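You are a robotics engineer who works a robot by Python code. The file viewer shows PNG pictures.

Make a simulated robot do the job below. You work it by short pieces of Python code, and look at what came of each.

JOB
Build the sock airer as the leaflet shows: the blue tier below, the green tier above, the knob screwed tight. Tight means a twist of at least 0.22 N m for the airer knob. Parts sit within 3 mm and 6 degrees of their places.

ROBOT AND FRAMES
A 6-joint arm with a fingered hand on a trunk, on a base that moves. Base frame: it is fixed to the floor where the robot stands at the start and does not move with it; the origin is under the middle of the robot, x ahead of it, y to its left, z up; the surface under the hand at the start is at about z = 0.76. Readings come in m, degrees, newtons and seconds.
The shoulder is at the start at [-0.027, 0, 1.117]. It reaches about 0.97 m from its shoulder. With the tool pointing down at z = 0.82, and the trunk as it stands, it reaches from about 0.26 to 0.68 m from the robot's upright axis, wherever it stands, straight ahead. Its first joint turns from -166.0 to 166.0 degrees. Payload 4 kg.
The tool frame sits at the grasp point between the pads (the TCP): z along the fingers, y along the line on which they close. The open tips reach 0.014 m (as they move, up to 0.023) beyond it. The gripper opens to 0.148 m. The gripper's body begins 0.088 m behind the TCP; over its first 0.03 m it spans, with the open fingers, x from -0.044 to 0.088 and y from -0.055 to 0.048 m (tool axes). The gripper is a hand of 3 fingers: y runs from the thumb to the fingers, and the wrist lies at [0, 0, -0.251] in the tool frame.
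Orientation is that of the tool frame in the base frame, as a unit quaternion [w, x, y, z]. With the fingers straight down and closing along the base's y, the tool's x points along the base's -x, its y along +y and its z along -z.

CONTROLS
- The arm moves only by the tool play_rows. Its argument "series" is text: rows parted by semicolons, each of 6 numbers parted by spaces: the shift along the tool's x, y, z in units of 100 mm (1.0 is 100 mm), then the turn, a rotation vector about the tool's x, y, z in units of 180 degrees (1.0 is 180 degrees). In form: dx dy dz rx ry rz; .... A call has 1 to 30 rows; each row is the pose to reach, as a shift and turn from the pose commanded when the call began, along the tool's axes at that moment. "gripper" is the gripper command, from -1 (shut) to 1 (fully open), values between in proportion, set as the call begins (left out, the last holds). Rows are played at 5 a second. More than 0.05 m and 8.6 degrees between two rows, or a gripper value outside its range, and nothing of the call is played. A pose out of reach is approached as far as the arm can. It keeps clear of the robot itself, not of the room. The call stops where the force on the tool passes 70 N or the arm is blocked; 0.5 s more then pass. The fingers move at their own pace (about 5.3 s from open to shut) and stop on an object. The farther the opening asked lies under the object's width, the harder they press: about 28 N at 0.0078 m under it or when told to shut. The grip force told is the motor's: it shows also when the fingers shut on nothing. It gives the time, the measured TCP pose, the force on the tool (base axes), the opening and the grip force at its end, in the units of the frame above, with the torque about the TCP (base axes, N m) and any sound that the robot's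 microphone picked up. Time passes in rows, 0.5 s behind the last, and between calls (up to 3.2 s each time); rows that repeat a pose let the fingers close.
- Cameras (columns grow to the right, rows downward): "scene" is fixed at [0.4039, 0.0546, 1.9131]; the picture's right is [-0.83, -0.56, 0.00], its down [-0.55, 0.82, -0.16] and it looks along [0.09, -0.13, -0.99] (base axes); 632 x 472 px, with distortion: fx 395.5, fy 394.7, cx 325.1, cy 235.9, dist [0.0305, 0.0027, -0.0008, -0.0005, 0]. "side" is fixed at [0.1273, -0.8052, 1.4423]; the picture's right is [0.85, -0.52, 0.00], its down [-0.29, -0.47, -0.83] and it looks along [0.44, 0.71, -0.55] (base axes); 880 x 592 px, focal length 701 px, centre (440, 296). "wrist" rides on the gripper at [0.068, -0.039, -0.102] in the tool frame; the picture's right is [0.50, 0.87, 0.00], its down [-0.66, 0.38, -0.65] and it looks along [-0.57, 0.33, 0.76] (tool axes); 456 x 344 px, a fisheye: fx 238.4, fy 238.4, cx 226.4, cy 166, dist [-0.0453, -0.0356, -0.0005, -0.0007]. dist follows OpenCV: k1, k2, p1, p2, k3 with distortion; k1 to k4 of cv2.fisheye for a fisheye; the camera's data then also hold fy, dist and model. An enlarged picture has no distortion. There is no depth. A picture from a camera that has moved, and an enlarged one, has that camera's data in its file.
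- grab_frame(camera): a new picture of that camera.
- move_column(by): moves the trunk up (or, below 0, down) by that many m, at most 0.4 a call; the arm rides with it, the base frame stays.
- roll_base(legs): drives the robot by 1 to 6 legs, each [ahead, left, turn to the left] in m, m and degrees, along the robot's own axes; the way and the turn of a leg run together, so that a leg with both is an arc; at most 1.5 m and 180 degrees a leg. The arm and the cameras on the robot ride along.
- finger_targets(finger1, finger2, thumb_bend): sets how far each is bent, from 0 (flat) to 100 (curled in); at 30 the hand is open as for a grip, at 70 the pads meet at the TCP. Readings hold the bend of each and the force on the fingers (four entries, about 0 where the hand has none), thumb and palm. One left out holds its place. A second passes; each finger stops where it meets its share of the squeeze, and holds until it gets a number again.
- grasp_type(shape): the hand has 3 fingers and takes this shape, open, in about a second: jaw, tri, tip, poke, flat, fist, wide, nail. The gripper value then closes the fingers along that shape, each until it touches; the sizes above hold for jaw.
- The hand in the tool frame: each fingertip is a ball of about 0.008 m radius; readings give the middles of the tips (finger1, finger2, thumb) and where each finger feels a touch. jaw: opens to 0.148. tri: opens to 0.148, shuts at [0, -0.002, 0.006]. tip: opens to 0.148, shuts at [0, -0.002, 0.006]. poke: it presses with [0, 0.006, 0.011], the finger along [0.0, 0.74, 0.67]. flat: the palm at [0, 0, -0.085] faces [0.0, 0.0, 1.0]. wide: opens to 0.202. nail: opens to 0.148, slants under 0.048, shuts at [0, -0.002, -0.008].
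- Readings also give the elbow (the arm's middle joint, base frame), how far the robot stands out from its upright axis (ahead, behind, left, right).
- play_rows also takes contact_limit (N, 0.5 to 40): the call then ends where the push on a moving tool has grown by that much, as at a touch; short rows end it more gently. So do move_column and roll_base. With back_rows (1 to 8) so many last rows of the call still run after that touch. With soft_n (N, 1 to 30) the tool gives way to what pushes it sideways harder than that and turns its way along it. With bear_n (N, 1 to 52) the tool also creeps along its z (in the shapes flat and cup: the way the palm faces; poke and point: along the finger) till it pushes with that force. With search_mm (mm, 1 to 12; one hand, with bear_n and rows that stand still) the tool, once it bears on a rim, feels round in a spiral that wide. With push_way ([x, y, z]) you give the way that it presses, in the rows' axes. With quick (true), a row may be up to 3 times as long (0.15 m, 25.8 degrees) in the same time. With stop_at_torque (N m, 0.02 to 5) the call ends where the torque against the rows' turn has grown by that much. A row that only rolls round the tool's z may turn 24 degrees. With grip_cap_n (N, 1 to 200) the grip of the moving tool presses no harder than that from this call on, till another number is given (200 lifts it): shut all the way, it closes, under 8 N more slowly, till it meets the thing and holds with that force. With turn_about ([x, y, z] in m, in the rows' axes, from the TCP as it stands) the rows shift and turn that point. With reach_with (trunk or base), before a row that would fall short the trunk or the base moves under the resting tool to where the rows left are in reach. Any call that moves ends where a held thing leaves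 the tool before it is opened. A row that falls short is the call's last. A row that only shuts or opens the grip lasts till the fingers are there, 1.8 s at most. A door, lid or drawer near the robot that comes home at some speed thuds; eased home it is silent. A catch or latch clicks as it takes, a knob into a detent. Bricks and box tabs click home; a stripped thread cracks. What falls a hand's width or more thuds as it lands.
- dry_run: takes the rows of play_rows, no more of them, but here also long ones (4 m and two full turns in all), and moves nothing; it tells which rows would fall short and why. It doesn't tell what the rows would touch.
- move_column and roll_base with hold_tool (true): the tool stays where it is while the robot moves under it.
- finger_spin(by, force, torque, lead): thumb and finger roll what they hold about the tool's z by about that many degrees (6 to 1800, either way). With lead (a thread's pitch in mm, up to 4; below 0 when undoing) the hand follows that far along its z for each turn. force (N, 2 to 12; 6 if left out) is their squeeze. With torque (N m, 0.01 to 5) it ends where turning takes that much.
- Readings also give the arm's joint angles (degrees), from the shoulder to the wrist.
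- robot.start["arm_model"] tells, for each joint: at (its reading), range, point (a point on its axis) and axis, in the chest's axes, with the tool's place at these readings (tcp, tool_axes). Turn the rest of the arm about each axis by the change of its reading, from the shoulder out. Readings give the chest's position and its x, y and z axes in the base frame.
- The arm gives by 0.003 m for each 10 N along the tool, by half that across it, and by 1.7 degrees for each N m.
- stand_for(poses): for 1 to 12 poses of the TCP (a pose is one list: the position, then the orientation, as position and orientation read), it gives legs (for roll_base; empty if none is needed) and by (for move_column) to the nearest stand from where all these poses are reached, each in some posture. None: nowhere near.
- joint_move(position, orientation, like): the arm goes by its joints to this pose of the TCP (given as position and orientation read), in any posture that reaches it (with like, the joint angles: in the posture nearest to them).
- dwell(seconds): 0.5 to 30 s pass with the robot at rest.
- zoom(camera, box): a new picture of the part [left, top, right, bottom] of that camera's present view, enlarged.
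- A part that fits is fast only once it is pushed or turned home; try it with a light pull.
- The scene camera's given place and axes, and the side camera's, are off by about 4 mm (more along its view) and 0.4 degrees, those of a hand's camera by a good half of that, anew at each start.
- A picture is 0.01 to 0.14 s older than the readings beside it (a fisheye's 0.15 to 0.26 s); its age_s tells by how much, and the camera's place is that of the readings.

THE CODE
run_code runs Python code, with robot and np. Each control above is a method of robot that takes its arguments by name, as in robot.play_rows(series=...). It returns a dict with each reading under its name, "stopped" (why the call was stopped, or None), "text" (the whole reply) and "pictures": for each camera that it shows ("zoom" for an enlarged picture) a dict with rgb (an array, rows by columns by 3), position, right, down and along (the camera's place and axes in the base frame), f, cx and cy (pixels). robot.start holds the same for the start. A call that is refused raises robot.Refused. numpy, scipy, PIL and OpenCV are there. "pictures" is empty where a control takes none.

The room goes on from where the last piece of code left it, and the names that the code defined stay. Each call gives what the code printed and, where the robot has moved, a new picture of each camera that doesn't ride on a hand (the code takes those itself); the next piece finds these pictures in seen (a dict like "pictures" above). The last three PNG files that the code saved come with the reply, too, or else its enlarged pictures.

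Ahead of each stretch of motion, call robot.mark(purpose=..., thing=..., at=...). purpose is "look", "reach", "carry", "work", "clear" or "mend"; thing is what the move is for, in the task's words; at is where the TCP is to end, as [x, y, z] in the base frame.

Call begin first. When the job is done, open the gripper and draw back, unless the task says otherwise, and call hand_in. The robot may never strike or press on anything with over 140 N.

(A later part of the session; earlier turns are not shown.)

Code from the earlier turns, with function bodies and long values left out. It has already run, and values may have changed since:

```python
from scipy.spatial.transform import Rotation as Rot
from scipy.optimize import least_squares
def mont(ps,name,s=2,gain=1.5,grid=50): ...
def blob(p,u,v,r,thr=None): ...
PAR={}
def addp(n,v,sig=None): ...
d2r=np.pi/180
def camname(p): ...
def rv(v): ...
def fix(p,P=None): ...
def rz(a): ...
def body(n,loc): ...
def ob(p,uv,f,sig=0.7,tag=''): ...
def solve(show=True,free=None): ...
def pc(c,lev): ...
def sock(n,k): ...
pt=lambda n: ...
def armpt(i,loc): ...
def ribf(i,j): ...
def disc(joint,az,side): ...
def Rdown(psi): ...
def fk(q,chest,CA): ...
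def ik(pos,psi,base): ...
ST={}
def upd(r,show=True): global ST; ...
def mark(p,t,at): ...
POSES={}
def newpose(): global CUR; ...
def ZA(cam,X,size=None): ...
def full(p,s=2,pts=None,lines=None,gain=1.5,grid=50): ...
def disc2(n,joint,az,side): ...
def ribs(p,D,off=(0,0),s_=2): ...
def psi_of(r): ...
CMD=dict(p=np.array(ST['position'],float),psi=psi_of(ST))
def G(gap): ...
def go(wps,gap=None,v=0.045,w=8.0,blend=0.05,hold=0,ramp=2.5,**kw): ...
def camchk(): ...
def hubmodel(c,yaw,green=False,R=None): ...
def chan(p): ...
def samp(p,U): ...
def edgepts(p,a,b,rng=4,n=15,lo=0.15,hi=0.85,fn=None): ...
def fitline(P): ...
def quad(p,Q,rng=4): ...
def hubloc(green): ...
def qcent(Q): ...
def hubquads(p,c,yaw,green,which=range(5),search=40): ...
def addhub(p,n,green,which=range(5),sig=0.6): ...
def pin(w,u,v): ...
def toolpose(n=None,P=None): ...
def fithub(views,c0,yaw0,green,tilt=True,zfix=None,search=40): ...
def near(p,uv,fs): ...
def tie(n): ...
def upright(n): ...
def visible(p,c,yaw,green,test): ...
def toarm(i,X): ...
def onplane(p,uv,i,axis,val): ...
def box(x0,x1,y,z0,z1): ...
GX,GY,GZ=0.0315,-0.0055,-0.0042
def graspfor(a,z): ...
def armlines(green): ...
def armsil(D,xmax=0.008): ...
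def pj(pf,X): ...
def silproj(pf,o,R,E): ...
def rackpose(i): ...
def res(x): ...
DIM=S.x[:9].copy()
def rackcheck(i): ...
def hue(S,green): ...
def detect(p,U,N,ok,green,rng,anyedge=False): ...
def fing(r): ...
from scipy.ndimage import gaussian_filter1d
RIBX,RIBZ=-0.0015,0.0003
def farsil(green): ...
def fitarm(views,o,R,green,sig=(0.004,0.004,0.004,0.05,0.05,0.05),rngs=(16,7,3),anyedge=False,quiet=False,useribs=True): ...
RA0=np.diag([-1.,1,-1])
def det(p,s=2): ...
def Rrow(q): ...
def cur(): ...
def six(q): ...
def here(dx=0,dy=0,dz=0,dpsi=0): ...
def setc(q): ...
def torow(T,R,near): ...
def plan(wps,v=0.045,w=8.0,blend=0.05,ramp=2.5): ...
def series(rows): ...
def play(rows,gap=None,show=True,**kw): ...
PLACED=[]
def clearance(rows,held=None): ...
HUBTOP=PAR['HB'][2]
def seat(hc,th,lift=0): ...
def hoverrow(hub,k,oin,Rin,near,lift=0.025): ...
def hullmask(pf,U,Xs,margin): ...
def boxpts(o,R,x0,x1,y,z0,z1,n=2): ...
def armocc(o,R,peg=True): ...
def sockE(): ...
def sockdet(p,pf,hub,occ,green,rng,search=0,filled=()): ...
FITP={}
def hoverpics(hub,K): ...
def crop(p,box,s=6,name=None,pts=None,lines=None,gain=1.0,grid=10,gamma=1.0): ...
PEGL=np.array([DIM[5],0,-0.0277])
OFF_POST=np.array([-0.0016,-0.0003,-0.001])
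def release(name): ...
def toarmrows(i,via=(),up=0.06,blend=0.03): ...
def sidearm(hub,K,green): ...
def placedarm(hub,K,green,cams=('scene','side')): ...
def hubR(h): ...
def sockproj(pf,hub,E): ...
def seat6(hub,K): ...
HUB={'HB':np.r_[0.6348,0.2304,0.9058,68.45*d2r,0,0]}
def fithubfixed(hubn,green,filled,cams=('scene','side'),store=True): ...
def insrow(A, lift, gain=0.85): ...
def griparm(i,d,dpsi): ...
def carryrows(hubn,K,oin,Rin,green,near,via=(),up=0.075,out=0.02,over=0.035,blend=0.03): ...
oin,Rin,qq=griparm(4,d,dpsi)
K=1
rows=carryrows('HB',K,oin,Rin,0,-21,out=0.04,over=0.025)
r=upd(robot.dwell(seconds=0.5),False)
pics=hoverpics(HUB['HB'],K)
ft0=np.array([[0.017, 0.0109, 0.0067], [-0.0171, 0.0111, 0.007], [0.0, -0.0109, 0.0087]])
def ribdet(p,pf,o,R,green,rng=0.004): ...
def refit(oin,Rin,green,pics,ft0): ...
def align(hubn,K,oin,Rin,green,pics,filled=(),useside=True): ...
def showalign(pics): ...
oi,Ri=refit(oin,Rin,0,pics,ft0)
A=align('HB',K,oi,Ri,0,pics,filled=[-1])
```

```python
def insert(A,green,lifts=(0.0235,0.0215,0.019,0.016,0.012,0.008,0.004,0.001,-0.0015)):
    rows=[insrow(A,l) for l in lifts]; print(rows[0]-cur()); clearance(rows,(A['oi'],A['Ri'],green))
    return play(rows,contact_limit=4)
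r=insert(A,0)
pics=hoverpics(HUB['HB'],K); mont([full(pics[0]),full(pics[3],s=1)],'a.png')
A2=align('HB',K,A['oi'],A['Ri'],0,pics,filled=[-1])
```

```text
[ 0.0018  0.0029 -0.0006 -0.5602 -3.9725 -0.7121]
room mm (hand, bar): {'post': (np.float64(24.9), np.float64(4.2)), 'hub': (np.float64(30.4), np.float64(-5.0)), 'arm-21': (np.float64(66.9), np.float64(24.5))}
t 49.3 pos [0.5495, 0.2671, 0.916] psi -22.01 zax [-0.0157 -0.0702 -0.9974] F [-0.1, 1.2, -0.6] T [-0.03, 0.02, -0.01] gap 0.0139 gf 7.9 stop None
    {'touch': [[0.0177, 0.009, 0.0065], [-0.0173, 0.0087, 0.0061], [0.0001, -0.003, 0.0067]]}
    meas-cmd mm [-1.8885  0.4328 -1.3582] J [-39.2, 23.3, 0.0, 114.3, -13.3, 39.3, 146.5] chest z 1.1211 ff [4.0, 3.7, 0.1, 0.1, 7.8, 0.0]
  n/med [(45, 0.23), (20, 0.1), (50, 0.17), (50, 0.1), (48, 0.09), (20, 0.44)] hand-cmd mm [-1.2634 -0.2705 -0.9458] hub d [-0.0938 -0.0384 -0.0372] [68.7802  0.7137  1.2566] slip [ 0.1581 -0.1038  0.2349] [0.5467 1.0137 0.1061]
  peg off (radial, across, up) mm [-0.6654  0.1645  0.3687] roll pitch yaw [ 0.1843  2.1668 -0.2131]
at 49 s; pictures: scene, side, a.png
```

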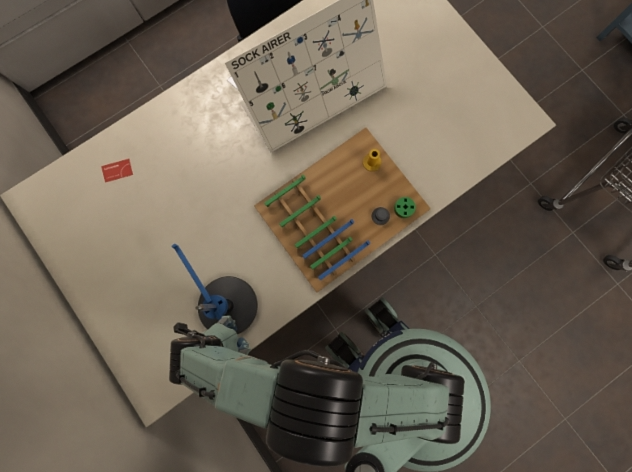

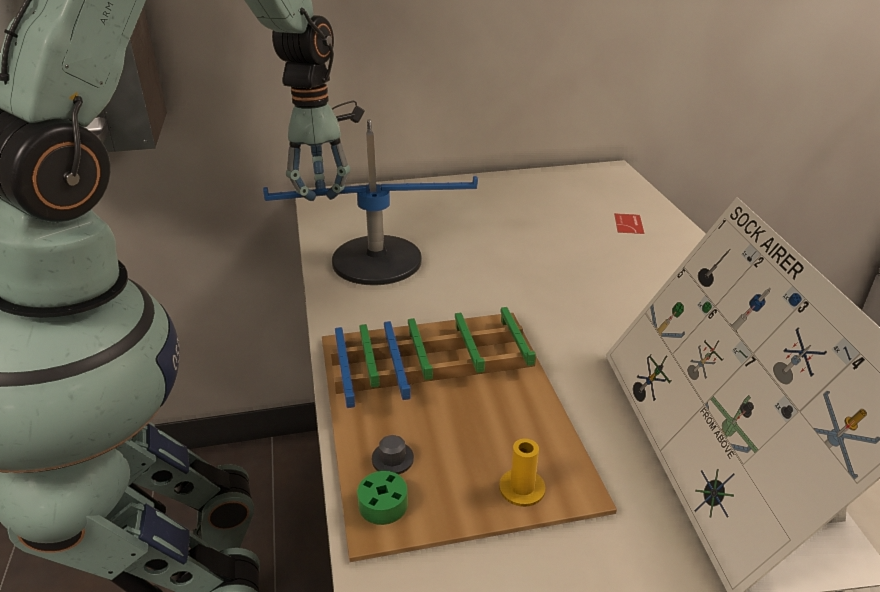

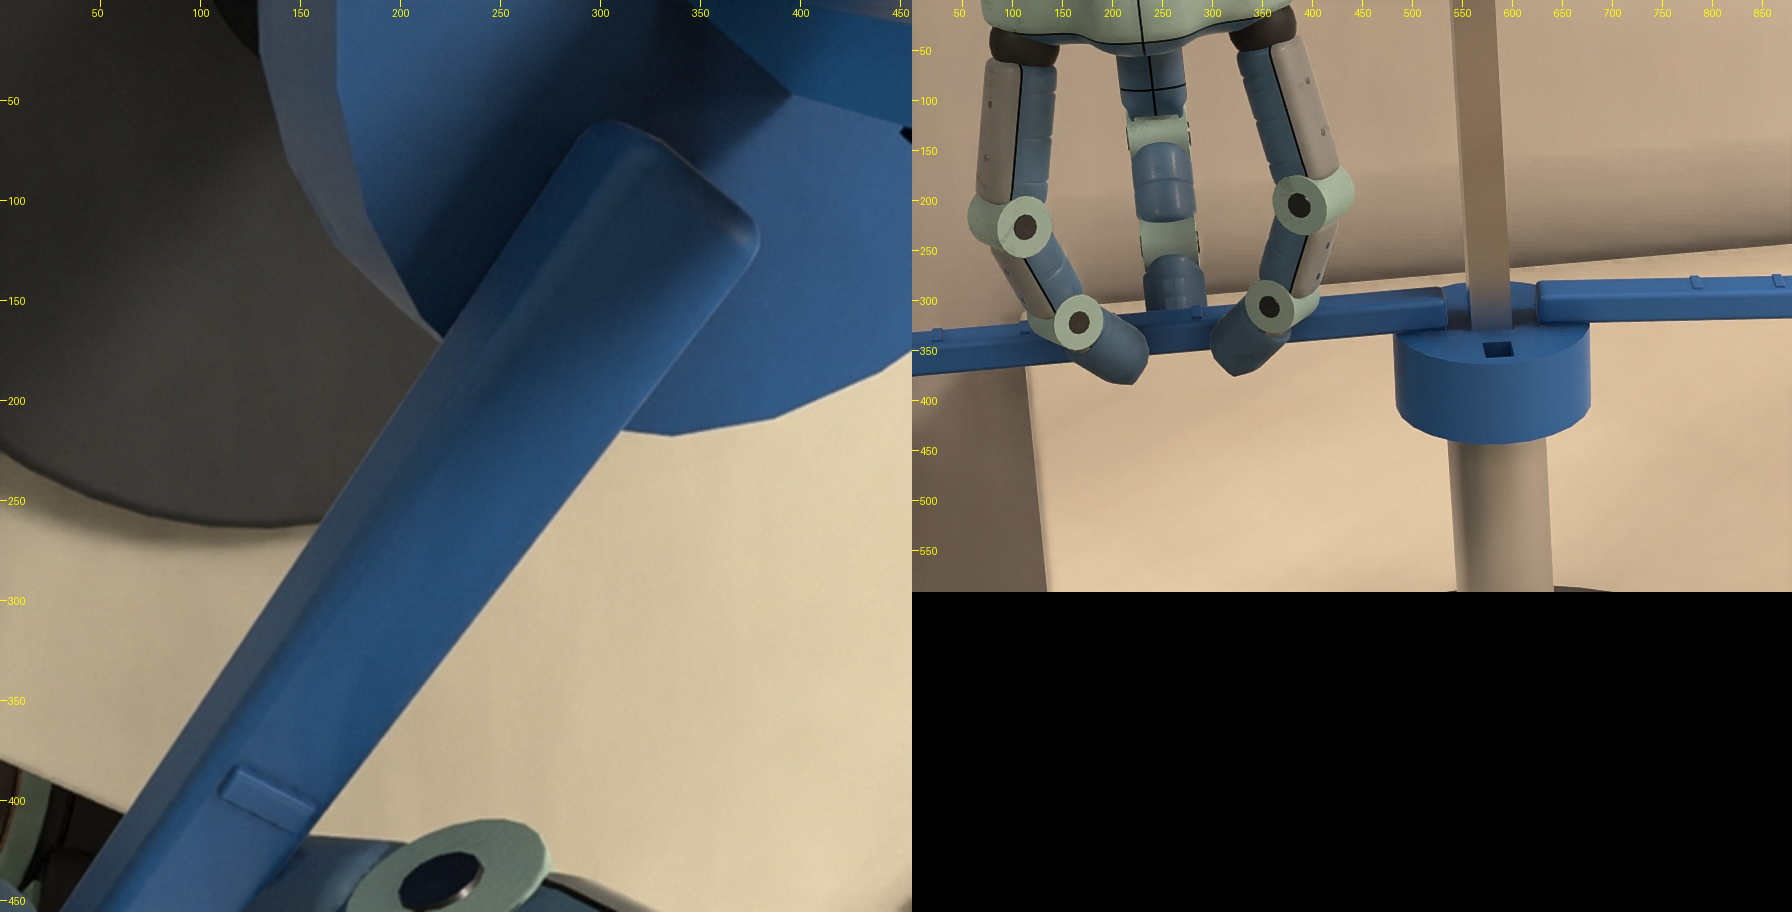

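```python
def rimE(phase,Rr=0.0295):
    E=[]
    for k in range(24):
        a=(phase+7.5+15*k)*d2r; n=np.array([np.cos(a),np.sin(a),0]); t=np.array([-n[1],n[0],0])
        for s_ in(-.7,-.25,.25,.7):
            for z,sz in((0,1),(-0.026,-1)): E.append(np.r_[n*Rr*np.cos(7.5*d2r)+t*s_*Rr*np.sin(7.5*d2r)+[0,0,z],n,0,0,sz,0,5])
    return np.array(E)
P_=dict(PAR); P_[CUR]=FITP[CUR]; pf=fix(pics[2],P_)
for ph in (0,7.5):
    E=rimE(ph); U,N,ok=silproj(pf,A2['hub'][:3],hubR(A2['hub']),E); Q,ok=detect(pics[2],U,N,ok,0,6); e=((Q-U)*N).sum(1)[ok]; print(ph,np.round(e,1))
def release(name):
    mark('clear',name,CMD['p']+[0,0,0.05]); r=upd(robot.finger_targets(finger1=54,finger2=54,thumb_bend=62)); fing(r); return r
PLACED[:]=[(68.5-90,HUBTOP+0.0097,0.185),(68.5+90,HUBTOP+0.0097,0.185)]
rows,gp=toarmrows(2,up=0.075)
```

```text
0 [-0.8 -0.5 -0.6 -0.2 -0.7 -0.7 -0.6 -0.1 -0.7 -0.7 -0.7 -0.5 -0.6 -0.8 -0.7 -0.7 -0.7 -0.8 -1.  -0.7 -0.8 -1.1  3.7 -0.7 -0.6 -0.7 -0.6 -0.6 -0.6
 -0.5 -0.5 -0.5 -0.5 -0.4 -0.5 -0.3 -0.3 -0.2 -0.2 -0.2 -0.1]
7.5 [-1.2  0.6 -0.1 -1.3 -1.1  0.3 -0.1 -1.2 -1.3  0.2 -0.  -1.3 -1.3 -0.1 -0.1 -1.3 -1.4 -0.2  0.  -1.8  5.6 -1.2  0.1 -0.  -1.1 -1.1  0.1  0.1 -1.
 -0.9  0.2  0.  -0.9 -0.9  0.3  0.5 -0.7 -0.7  0.4 -0.1 -1.3]
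17
room mm (hand, bar): {'post': (np.float64(17.5), None), 'hub': (np.float64(30.4), None), 'arm-21': (np.float64(66.9), None), 'arm158': (np.float64(-8.5), None)}
at 49 s; pictures: none, as the robot has not moved
```

```python
RIM=rimE(0,0.02944)
def postocc(hub): po=PAR['post']; return [np.r_[hub[:2],0]+np.array([[a,b,z] for a in(-.006,.006) for b in(-.006,.006) for z in np.linspace(hub[2],po[2]+0.1565,12)])@rz(po[3]).T]
def align(hubn,K,oin,Rin,green,pics,filled=(),useside=True):
    qa,qb,qc,q2=pics; n=CUR; PAR[n]=np.zeros(6); T,R=toolpose(); hub0=HUB[hubn].copy()
    Tm=0.6*(CMD['p']+OFF_POST)+0.2*(T+POSES[n]['T']); e0=np.r_[Tm-T,0.6*Rot.from_matrix(Rrow(cur()).as_matrix()@R.T).as_rotvec()]
    sig=np.r_[[.001]*3,[.15*d2r]*2,.3*d2r,[.0004,.0004,.0002,.7*d2r,.4*d2r,.4*d2r],[.001]*3,[2*d2r]*3]; x=np.zeros(18); piv=np.array([GX,0,-0.005])
    def un(x):
        P=dict(PAR); P[n]=e0+x[:6]; T,R=toolpose(n,P); Ri=Rin@rv(x[15:]); oi=oin+Rin@(x[12:15]+piv)-Ri@piv
        return P,T,R,hub0+x[6:12],oi,Ri
    AV=[(qa,armsil(DIM,0.002)),(qb,farsil(green))]+([(q2,np.vstack([armsil(DIM,-0.012),farsil(green)]))] if useside else [])
    for it,(ra,rs,rr) in enumerate([(3,0,18),(3,5,6),(3,4,4),(3,3,3),(2.5,2,2.5)],-1):
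        P,T,R,hub,oi,Ri=un(x); o,Ra=T+R@oi,R@Ri; DA=[];DS=[];RB=[];DR=[]
        for p in pics: p['_det']=np.zeros((0,2))
        for p,E in AV:
            if p is q2 and it<=0: continue
            pf=fix(p,P); U,N,ok0=silproj(pf,o,Ra,E)
            if p is qa: ok0|=(E[:,10]==3)&(E[:,4]==np.sign((Ra.T@(pf['position']-o))[1]))
            Q,ok=detect(p,U,N,ok0.copy(),green,ra+3*(p is q2 and it==1))
            if it>=2 and p is qa:
                k=ok0&~ok&(E[:,10]>0)&~((E[:,10]>1)&hullmask(pf,U,armocc(o,Ra,False),3))&~((E[:,10]==1)&hullmask(pf,U,armocc(o,Ra)[1:],3)); Q2,ok2=detect(p,U,N,k,green,ra+1*(it==2),True); Q[ok2]=Q2[ok2]; ok|=ok2
            if ok.any(): DA.append((p,E[ok],Q[ok],N[ok])); p['_det']=np.vstack([p['_det'],Q[ok]])
            if p is not q2: RB+=[(p,)+b for b in ribdet(p,pf,o,Ra,green,0.002)]
        for p in (qc,q2):
            pf=fix(p,P); occ=armocc(o,Ra)+postocc(hub)+sum([armocc(*seat6(hub,k),False) for k in filled],[])
            if p is qc or (useside and it>=0):
                U,N,ok=silproj(pf,hub[:3],hubR(hub),RIM); Q,ok=detect(p,U,N,ok&~hullmask(pf,U,occ,rr+3),green,rr)
                if ok.any(): DR.append((p,RIM[ok],Q[ok],N[ok])); p['_det']=np.vstack([p['_det'],Q[ok]])
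            if rs and (p is qc or useside):
                E,Q,N=sockdet(p,pf,hub,armocc(o,Ra),green,rs,0,filled)
                if len(E): DS.append((p,E,Q,N)); p['_det']=np.vstack([p['_det'],Q])
        def res(x,parts=False):
            P,T,R,hub,oi,Ri=un(x); o,Ra=T+R@oi,R@Ri; F={id(p):fix(p,P) for p in pics}; sg=lambda p:1.0 if p is q2 else .6
            L=[((silproj(F[id(p)],o,Ra,E)[0]-Q)*N).sum(1)/sg(p) for p,E,Q,N in DA]+[((silproj(F[id(p)],hub[:3],hubR(hub),E)[0]-Q)*N).sum(1)/sg(p)/1.3 for p,E,Q,N in DR]+[((sockproj(F[id(p)],hub,E)[0]-Q)*N).sum(1)/sg(p) for p,E,Q,N in DS]+[np.repeat([(pj(F[id(p)],(o+Ra@L_)[None])[0]-Q)@N/0.6 for p,L_,Q,N,j in RB],4)]
            return L if parts else np.r_[np.concatenate(L),x/sig]
        S=least_squares(res,x,x_scale=sig,loss='soft_l1' if it<2 else 'cauchy',max_nfev=30); x=S.x
    P,T,R,hub,oi,Ri=un(x); FITP[n]=P[n]; o,Ra=T+R@oi,R@Ri; os_,Rs=seat6(hub,K)
    print('  n/med',[(len(v),round(float(np.median(np.abs(v))),2)) for v in res(x,True) if len(v)],'hand-cmd mm',(T-CMD['p'])*1e3,'hub d',x[6:9]*1e3,hub[3:]/d2r,'slip',x[12:15]*1e3,x[15:]/d2r)
    e=Rs.T@(o+Ra@PEGL-os_-Rs@PEGL); ang=Rot.from_matrix(Rs.T@Ra).as_rotvec()/d2r
    print('  peg off (radial, across, up) mm',e*1e3,'roll pitch yaw',ang); PAR.pop(n)
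    LN=[o+L@Ra.T for L in box(DIM[5]-DIM[7],DIM[5]+DIM[7],DIM[8],DIM[2],DIM[6])[1:]]+hubmodel(hub,0,green,hubR(hub))[:5]
    for p in pics: p['_lines']=[pj(fix(p,P),L) for L in LN]
    return dict(T=T,R=R,hub=hub,oi=oi,Ri=Ri,o=o,Ra=Ra,os=os_,Rs=Rs,e=e,ang=ang,cmd=cur())
release('blue arm'); mark('reach','blue arm',gp)
r=play(rows,gap=0.028); r=upd(robot.dwell(seconds=0.5),False); fing(r)
d,dpsi,qa=rackcheck(2); HUB['HB'][4:]*=0.4; fithubfixed('HB',0,[-1,1]); placedarm(HUB['HB'],-1,0); placedarm(HUB['HB'],1,0); mont([full(ZA('side',HUB['HB'][:3]),1)],'a.png')
```

```text
t 50.5 pos [0.5496, 0.2671, 0.9159] psi -22.01 zax [-0.0157 -0.0702 -0.9974] F [0.6, 0.2, 0.3] T [-0.02, 0.0, 0.03] gap 0.0379 gf 0.0 stop None
    {'mean force': [-0.16, -0.05, -0.13]}
   tips [[0.032, 0.0187, 0.0058], [-0.032, 0.0186, 0.0062], [0.0001, -0.0223, 0.0059]] bend [54.0, 54.0, 62.0] ff [0.0, 0.1, 0.0, 0.0, 0.0, 0.1]
t 54.4 pos [0.5098, -0.0807, 0.825] psi 69.96 zax [-0.0028  0.0005 -1.    ] F [1.0, 0.3, 0.4] T [-0.01, 0.01, -0.01] gap 0.0279 gf 0.1 stop None
    meas-cmd mm [-0.0855  0.402  -1.1359] J [11.5, 30.5, 0.0, 121.5, 4.3, 20.4, -10.5] chest z 1.1211 ff [0.0, 0.1, 0.0, 0.0, 0.0, 0.0]
   tips [[0.0178, 0.0107, 0.0057], [-0.0185, 0.0113, 0.0054], [0.0001, -0.0224, 0.006]] bend [63.0, 63.0, 62.0] ff [0.0, 0.1, 0.0, 0.0, 0.1, 0.0]
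  arm fit n [[38, 13, 10, 10], [26, 0, 0, 0]] ribs [(0, -0.5), (0, 0.0), (1, 1.1), (2, 1.5)] med px 0.23 d mm [0.2489 1.3836 1.2718] deg [-0.0008  0.0001  0.0919]
to grasp mm [ -0.6601  -0.1241 -20.5753] dpsi 0.29
HB n [71, 2] [0.6344 0.2303 0.9061] d mm [-0.4407  0.2354 -0.034 ] yaw,tilt [68.3205  0.1757  0.9596]
arm -1 n [80, 50] across/up mm [-0.313   0.2206] droop, yaw to hub [2.3953 0.033 ] med 0.12
arm 1 n [80, 80] across/up mm [0.0898 0.1522] droop, yaw to hub [2.3501 0.0135] med 0.33
at 55 s; pictures: scene, side, a.png
```

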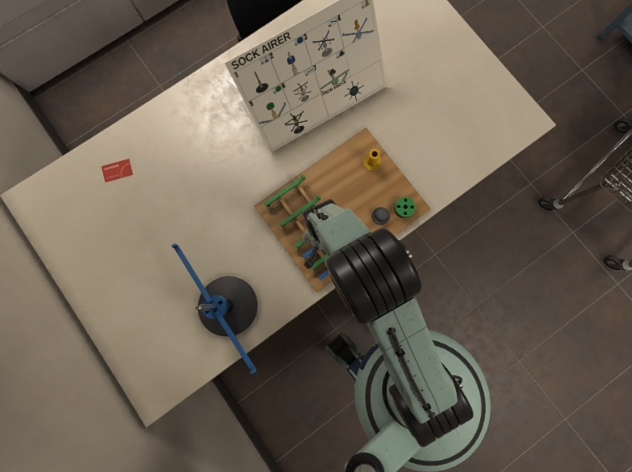

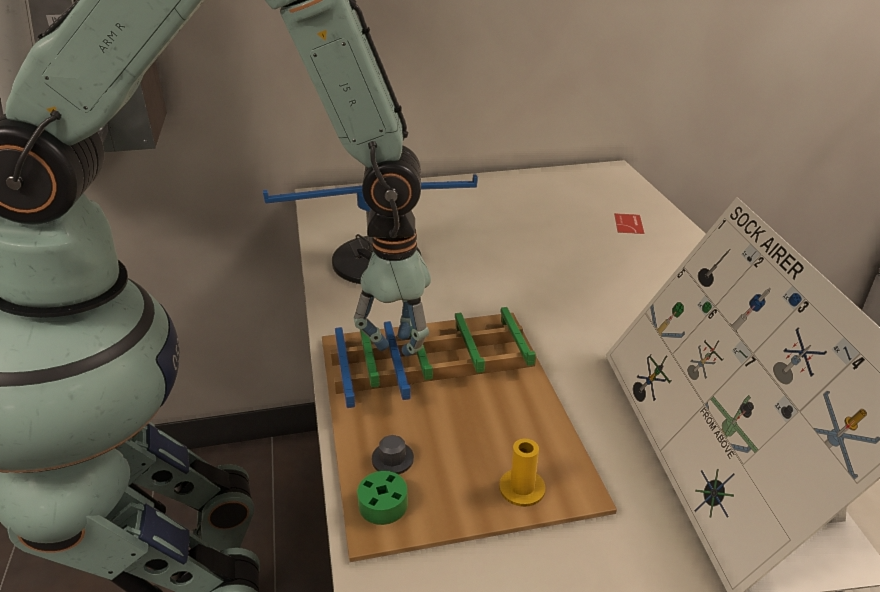

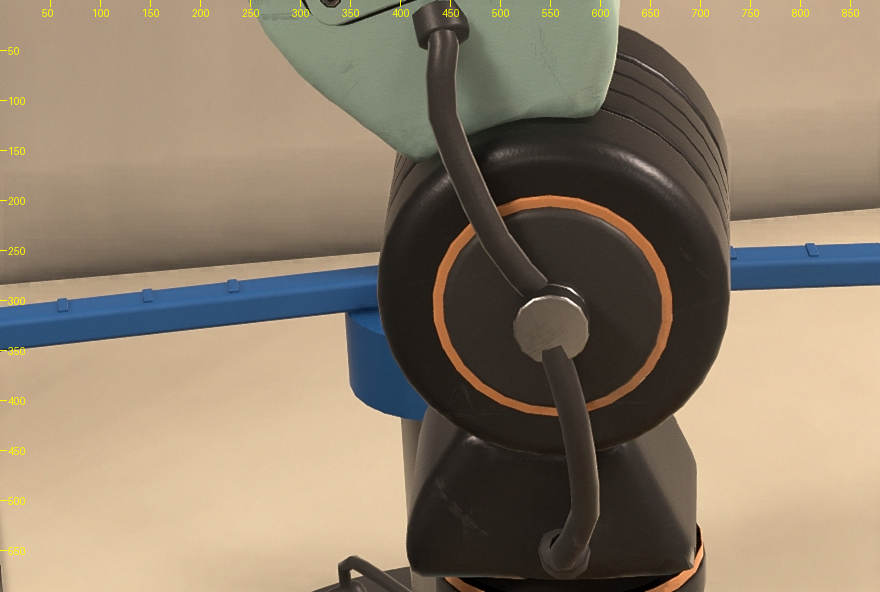

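```python
HUB['HB']=np.r_[0.6346,0.2303,0.9057,68.4*d2r,0,0]
def griparm(i,d,dpsi):
    assert np.abs(d-[0,0,-0.021]).max()<0.004
    r=play([here(d[0]*.7,d[1]*.7,d[2]*.3,dpsi*.7),here(d[0],d[1],d[2]*.7,dpsi),here(*d,dpsi)],contact_limit=5); assert not r['stopped']
    r=upd(robot.finger_targets(finger1=64,finger2=64,thumb_bend=74)); fing(r)
    w=newpose(); T,R=toolpose(); qa=ZA('wrist',T+R@[0.05,0,0.004],110); qb=ZA('wrist',T+R@[-0.04,0,0.002],110); ft=np.array(r['fingertips'])
    o,Ra,_=fitarm([(qa,0.002),(qb,'far')],T+R@[GX,(ft[:2,1].mean()+ft[2,1])/2,0.002],R@RA0,i%2,sig=(.004,.004,.004,.1,.05,.05),rngs=(24,10,5,3))
    oin,Rin=R.T@(o-T),R.T@Ra; a=Rot.from_matrix(Rin@RA0.T).as_rotvec()/d2r; print('in hand',oin,a); mont([det(qa),det(qb)],'b.png')
    assert r['gripper_force']>6 and np.abs(a).max()<4 and np.abs(oin-[GX,0,0.002]).max()<0.004
    return oin,Rin,ft
def flat(Rin): return rz(Rot.from_matrix(Rin@RA0.T).as_rotvec()[2])@RA0
oin,Rin,ft0=griparm(2,d,dpsi)
K=0; po=PAR['post']
rows=carryrows('HB',K,oin,flat(Rin),0,248,via=[[po[0]+0.105,po[1]-0.06,1.00,165],[po[0]+0.105,po[1]+0.07,0.99,222]],out=0.03,over=0.025,blend=[0.03,0.06,0.05,0.03,0]); print(robot.dry_run(series=series(rows[:30]))['text'])
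```

```text
t 56.1 pos [0.5092, -0.0823, 0.8039] psi 70.46 zax [-0.0028  0.0005 -1.    ] F [0.1, 0.6, -1.0] T [-0.01, 0.02, -0.01] gap 0.0279 gf 0.0 stop None
    meas-cmd mm [-0.0254 -1.0739 -1.6606] J [11.5, 33.5, 0.0, 121.0, 4.8, 17.8, -11.6] chest z 1.1211 ff [0.0, 0.1, 0.1, 0.0, 0.0, 0.0]
t 57.4 pos [0.509, -0.0822, 0.8041] psi 70.46 zax [-0.0028  0.0005 -1.    ] F [-0.2, -0.4, 0.7] T [-0.02, 0.02, 0.01] gap 0.0133 gf 11.1 stop None
    {'mean force': [-0.03, -0.02, 0.16], 'touch': [[0.0165, 0.0052, 0.0058], [-0.0168, 0.0068, 0.0061], [0.0002, -0.007, 0.0069]]}
   tips [[0.0172, 0.0114, 0.0062], [-0.0171, 0.0112, 0.006], [-0.0003, -0.0118, 0.0071]] bend [63.0, 63.0, 69.0] ff [5.8, 5.9, 0.0, 0.1, 11.6, 0.1]
  arm fit n [[40, 13, 12, 10], [20, 0, 0, 0]] ribs [(0, -0.3), (2, 0.2), (3, -0.0), (4, 0.1)] med px 0.11 d mm [-0.6581  0.5912  1.0449] deg [-1.3947  0.2271  0.292 ]
in hand [0.0321 0.0003 0.0008] [ 1.3947  0.2271 -0.292 ]
27 [  0.6709   0.3171   0.9432 248.108    0.       0.    ]
room mm (hand, bar): {'post': (np.float64(26.1), np.float64(7.7)), 'hub': (np.float64(46.1), np.float64(7.8)), 'arm-21': (np.float64(60.6), np.float64(17.4)), 'arm158': (np.float64(60.9), np.float64(19.4))}
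every row is in reach
fingertips at the last pose, as now bent (base frame): [[0.653, 0.306, 0.936], [0.666, 0.337, 0.936], [0.681, 0.313, 0.935]]
at 57 s; pictures: scene, side, b.png
```

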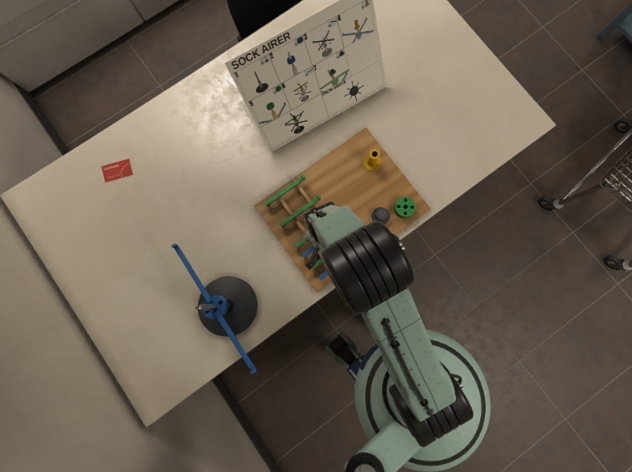

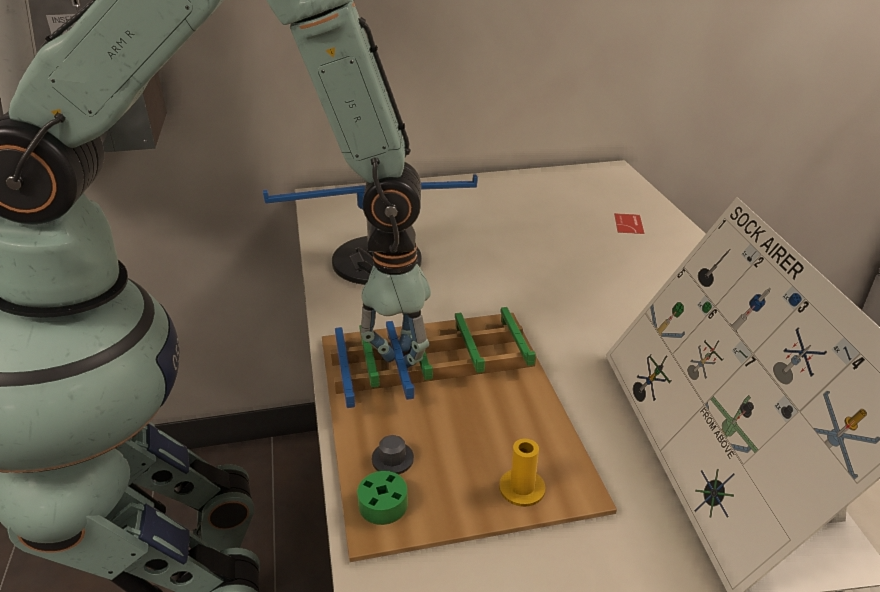

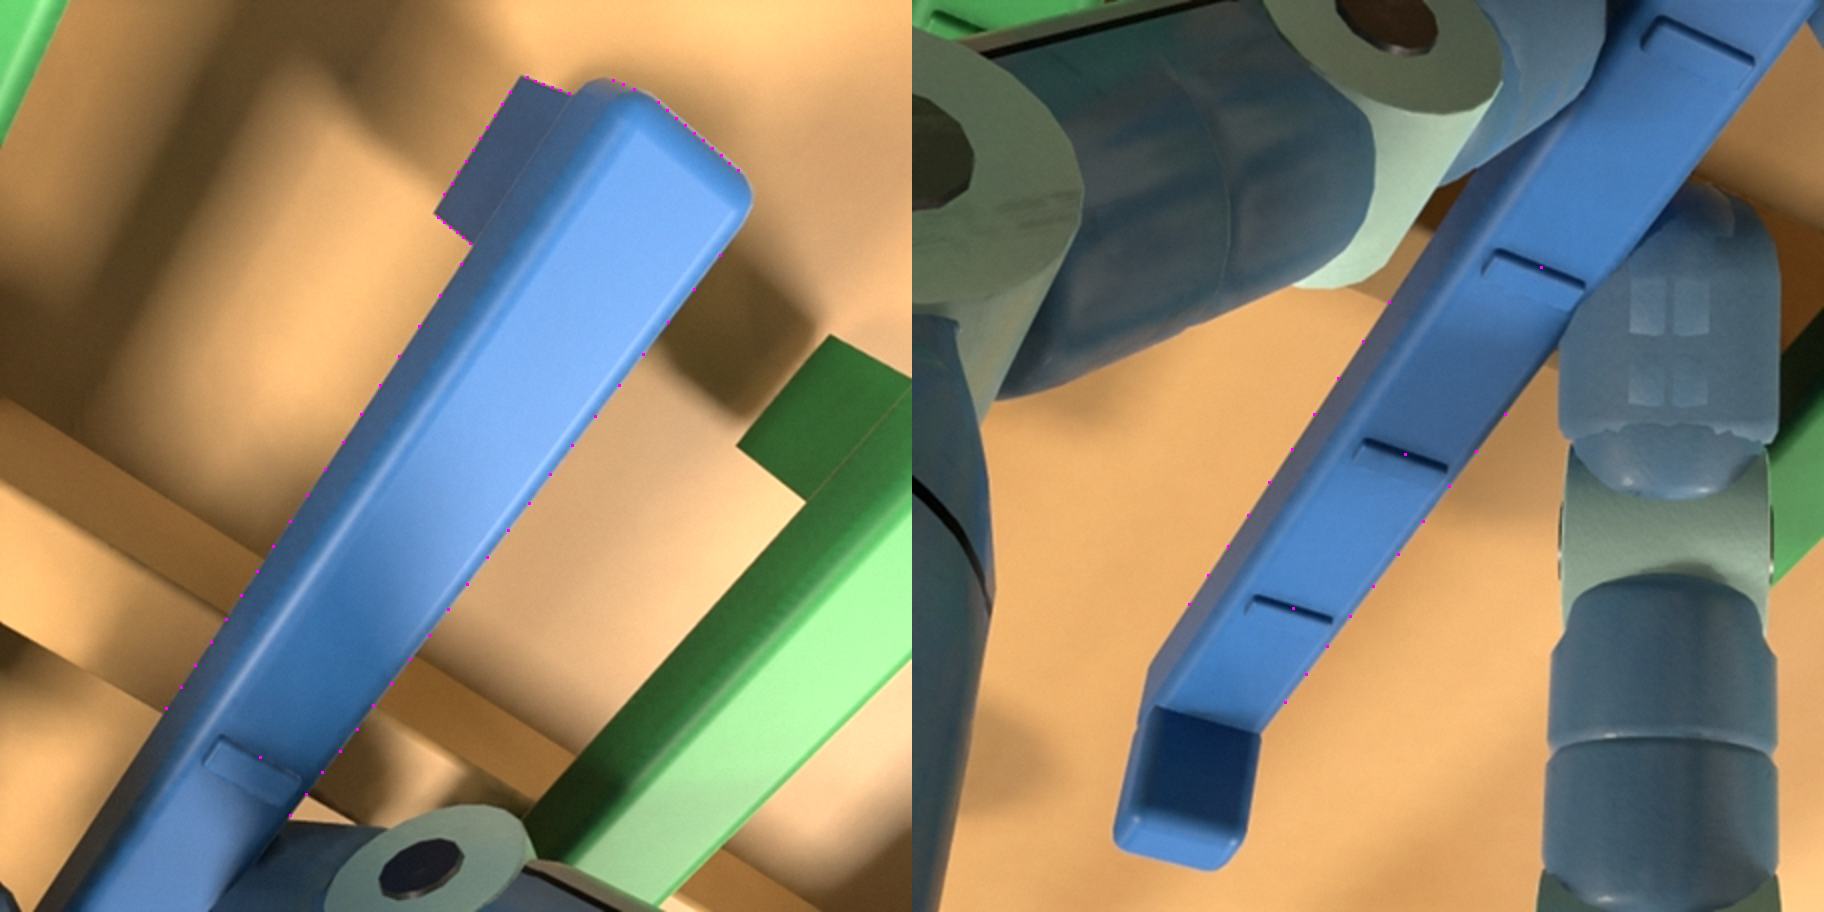

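```python
def refit(oin,Rin,green,pics,ft0):
    T,R=toolpose(); sh=np.array(ST['fingertips'])-ft0; sh=0.25*(sh[0]+sh[1])+0.5*sh[2]; sh-=Rin[:,0]*(Rin[:,0]@sh)
    o=T+R@(oin+sh); Ra=R@Rin; piv=np.array([GX,0,-0.005]); x=np.zeros(6); sig=np.array([.0004,.002,.001,.03,.015,.02])
    def pose(x): R2=Ra@rv(x[3:]); return o+Ra@(x[:3]+piv)-R2@piv,R2
    E0=armsil(DIM,0.002); V=[(pics[0],fix(pics[0]),E0[(E0[:,10]==0)&(E0[:,0]>-0.031)]),(pics[1],fix(pics[1]),farsil(green))]
    for it,rng in enumerate((24,14,8,4,3)):
        D=[];RB=[]
        for p,pf,E in V:
            U,N,ok=silproj(pf,*pose(x),E); Q,ok=detect(p,U,N,ok,green,rng); D.append((pf,E[ok],Q[ok],N[ok]))
            if it: RB+=[(pf,)+b for b in ribdet(p,pf,*pose(x),green,0.0025)]
        def res(x):
            o2,R2=pose(x); return np.r_[np.concatenate([((silproj(pf,o2,R2,E)[0]-Q)*N).sum(1)/0.8 for pf,E,Q,N in D if len(E)]),np.repeat([(pj(pf,(o2+R2@L)[None])[0]-Q)@N/0.8 for pf,L,Q,N,j in RB],4),x/sig]
        x=least_squares(res,x,x_scale=sig,loss='soft_l1').x
    print('  bar',[len(d[1]) for d in D],[b[4] for b in RB],x[:3]*1e3,x[3:]/d2r)
    p,pf=V[0][:2]; E=E0[E0[:,10]==3]; sc=[]; rolls=np.arange(-6,6.1,0.25)*d2r+x[3]
    for a in rolls:
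        y=x.copy(); y[3]=a; U,N,ok=silproj(pf,*pose(y),E); ok=E[:,4]==np.sign((Ra.T@(pf['position']-o))[1]); sc.append(np.mean((samp(p,U[ok]-N[ok])-samp(p,U[ok]+N[ok])).sum(1)))
    sc=np.array(sc); pk=[i for i in range(1,len(sc)-1) if abs(sc[i])>=abs(sc[i-1]) and abs(sc[i])>abs(sc[i+1]) and abs(sc[i])>5]
    print('  roll peaks',[(round(float(rolls[i]/d2r),1),int(sc[i])) for i in pk])
    if sc.max()>10: x[3]=rolls[np.argmax(sc)]
    o,Ra=pose(x); return R.T@(o-T),R.T@Ra
def hover(rows,hubn,K,oin,Rin,ft0,green,filled,useside=True):
    global pics
    mark('carry','green arm' if green else 'blue arm',rows[-1,:3]-[0,0,0.026])
    r=play(rows); assert not r['stopped']; r=upd(robot.dwell(seconds=0.5),False); fing(r)
    pics=hoverpics(HUB[hubn],K); oi,Ri=refit(oin,Rin,green,pics,ft0); A=align(hubn,K,oi,Ri,green,pics,filled,useside); showalign(pics); return A
A=hover(rows,'HB',K,oin,Rin,ft0,0,[-1,1],False)
```

```text
t 63.1 pos [0.6692, 0.3164, 0.9407] psi -112.18 zax [ 0.0039 -0.0022 -1.    ] F [-1.1, -0.2, -0.3] T [0.01, 0.03, 0.0] gap 0.0131 gf 11.6 stop None
    {'touch': [[0.0171, 0.004, 0.006], [-0.0159, 0.0046, 0.0078], [0.0007, -0.0073, 0.0069]]}
    meas-cmd mm [-1.7487 -0.6946 -2.5118] J [-37.8, 34.7, 0.0, 86.6, -6.3, 52.4, -131.8] chest z 1.1211 ff [6.0, 5.9, 0.0, 0.0, 11.6, 0.1]
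   tips [[0.0171, 0.0099, 0.0064], [-0.0162, 0.0101, 0.0066], [0.0, -0.013, 0.0077]] bend [64.0, 64.0, 69.0] ff [5.9, 5.9, 0.0, 0.0, 11.6, 0.0]
  bar [32, 20] [0, 2, 3, 4] [-0.0095 -0.6211 -0.1538] [2.1429 0.4717 0.3975]
  roll peaks [(1.4, -95), (3.4, 125)]
  n/med [(61, 0.13), (20, 0.14), (30, 0.08), (9, 0.04), (16, 0.1)] hand-cmd mm [-1.7373 -0.4251 -1.6954] hub d [-0.0144  0.0169  0.0165] [68.3769 -0.0134  0.0547] slip [-0.2056 -0.0899  0.3081] [-0.0544  0.1654  0.034 ]
  peg off (radial, across, up) mm [-0.785  -1.7302 26.043 ] roll pitch yaw [1.881  0.9019 0.3755]
at 64 s; pictures: scene, side, a.png
```

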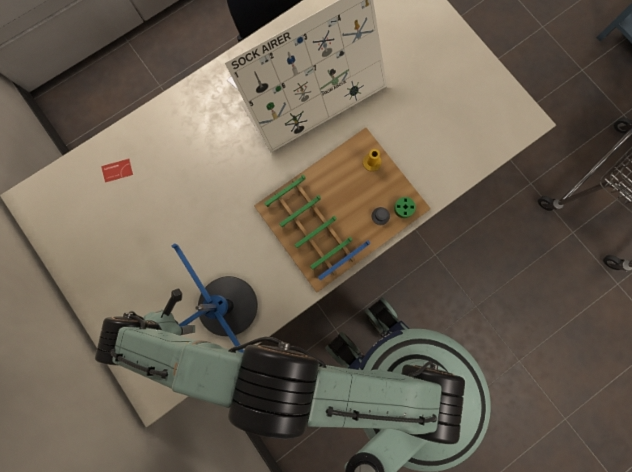

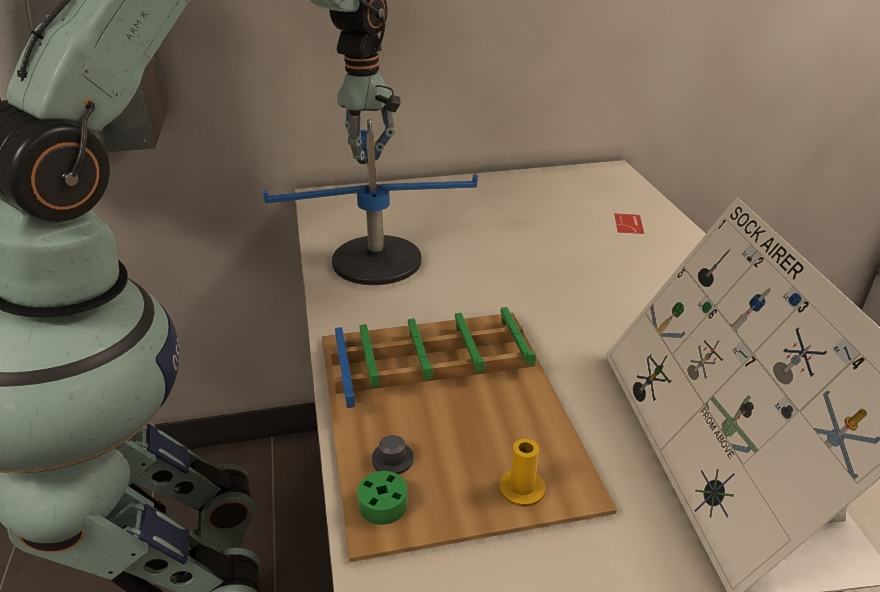

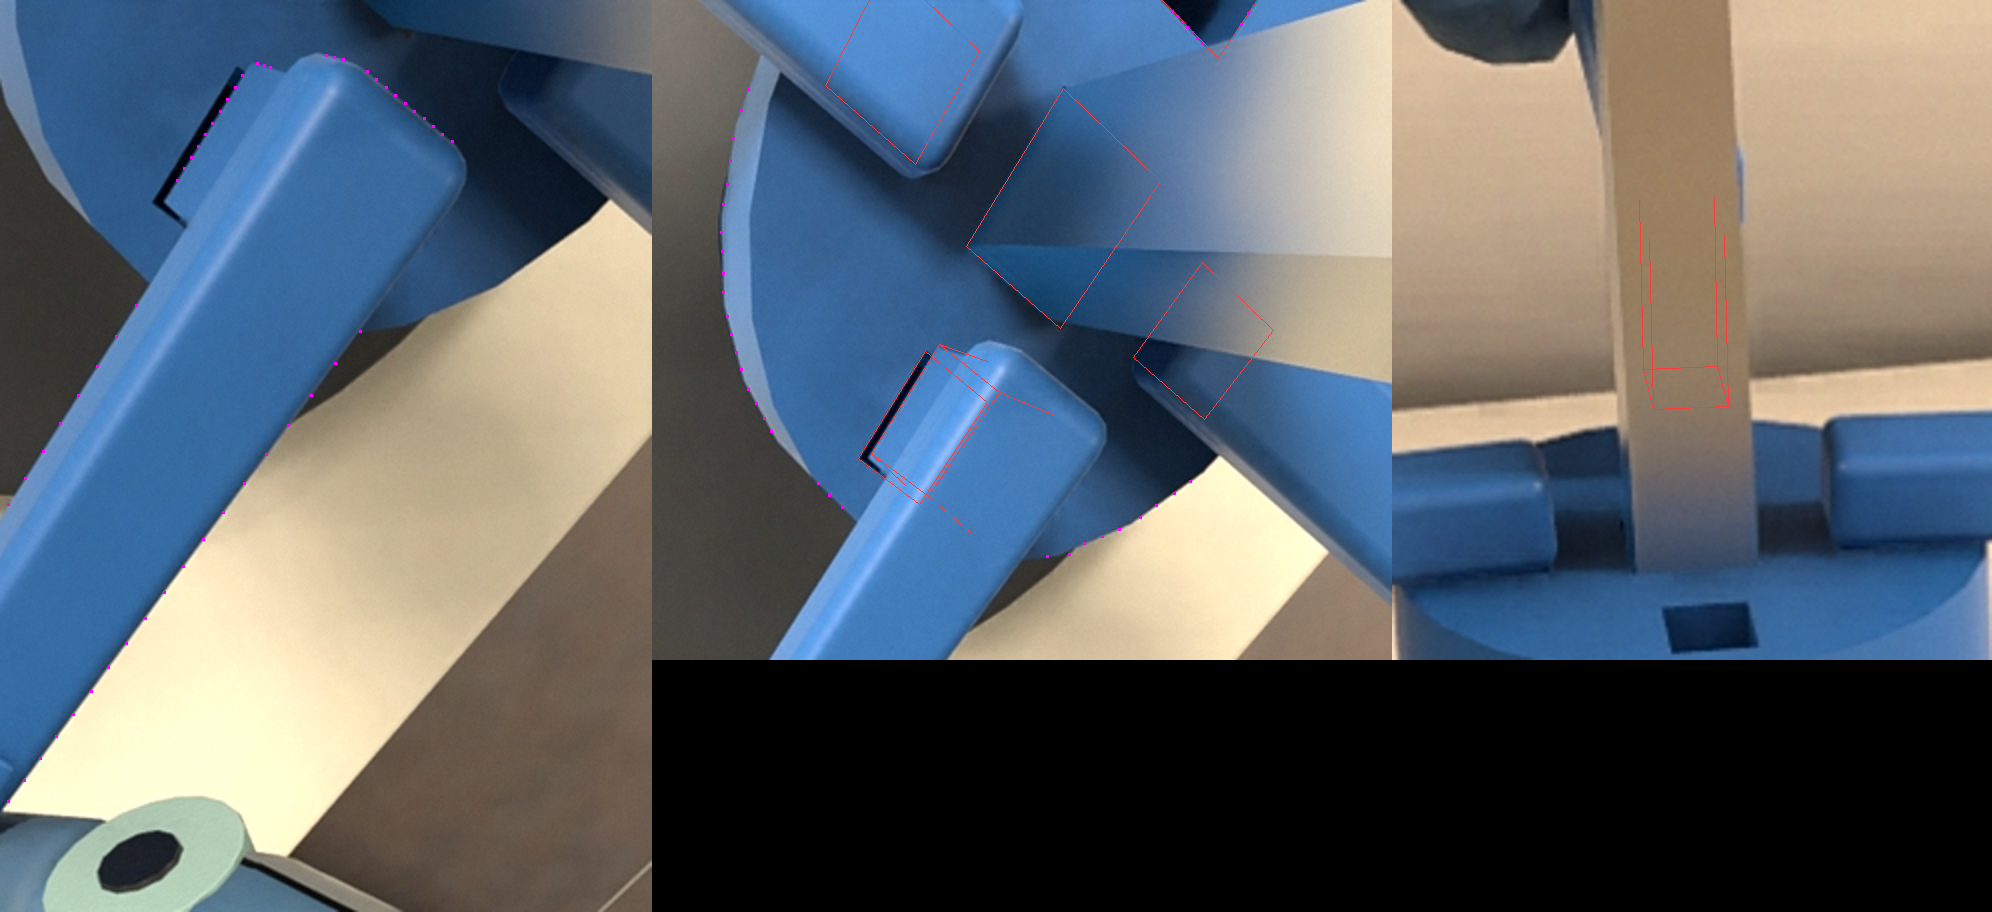

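```python
def seatcheck(A,hubn,K,green,filled,useside=True):
    global pics
    pics=hoverpics(HUB[hubn],K); A2=align(hubn,K,A['oi'],A['Ri'],green,pics,filled,useside); mont([full(pics[0]),full(pics[3],s=1)],'a.png'); return A2
r=insert(A,0); A2=seatcheck(A,'HB',K,0,[-1,1],False)
PLACED.append((68.5,HUBTOP+0.0097,0.185))
rows,gp=toarmrows(0,via=[[po[0]+0.03,po[1]+0.085,1.085,222],[po[0]-0.06,po[1]-0.05,1.075,175]],up=0.05); print(robot.dry_run(series=series(rows[:30]))['text'])
```

```text
[-0.0017  0.0011 -0.0016 -0.3752  1.5933 -0.7781]
room mm (hand, bar): {'post': (np.float64(18.2), np.float64(7.9)), 'hub': (np.float64(32.5), np.float64(-5.0)), 'arm-21': (np.float64(59.4), np.float64(14.4)), 'arm158': (np.float64(48.8), np.float64(16.8))}
t 65.8 pos [0.6667, 0.3185, 0.9152] psi -112.16 zax [ 0.0322  0.0023 -0.9995] F [-0.7, 0.8, 0.0] T [-0.05, -0.02, 0.0] gap 0.013 gf 11.4 stop None
    {'touch': [[0.0156, 0.0033, 0.0061], [-0.0163, 0.0047, 0.0066], [0.0002, -0.0068, 0.0065]]}
    meas-cmd mm [-2.4768  0.2765 -1.4586] J [-37.9, 35.8, 0.0, 89.6, -7.6, 46.6, -130.3] chest z 1.1211 ff [6.2, 5.6, 0.0, 0.0, 11.9, 0.1]
  n/med [(45, 0.17), (20, 0.15), (32, 0.06), (16, 0.12)] hand-cmd mm [-1.638  -0.5002 -0.0842] hub d [-0.011   0.0453 -0.0202] [68.455  -0.0897  0.0383] slip [ 0.0836  0.019  -0.1131] [-0.6722  0.3152 -0.0574]
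  peg off (radial, across, up) mm [-0.042  -0.5324  0.3984] roll pitch yaw [-0.4046  0.3051  0.0197]
27
room mm (hand, bar): {'post': (np.float64(17.9), None), 'hub': (np.float64(32.5), None), 'arm-21': (np.float64(59.4), None), 'arm158': (np.float64(48.8), None), 'arm68': (np.float64(-5.6), None)}
every row is in reach
fingertips at the last pose, as now bent (base frame): [[0.452, -0.042, 0.819], [0.441, -0.073, 0.818], [0.425, -0.05, 0.818]]
at 66 s; pictures: scene, side, a.png
```

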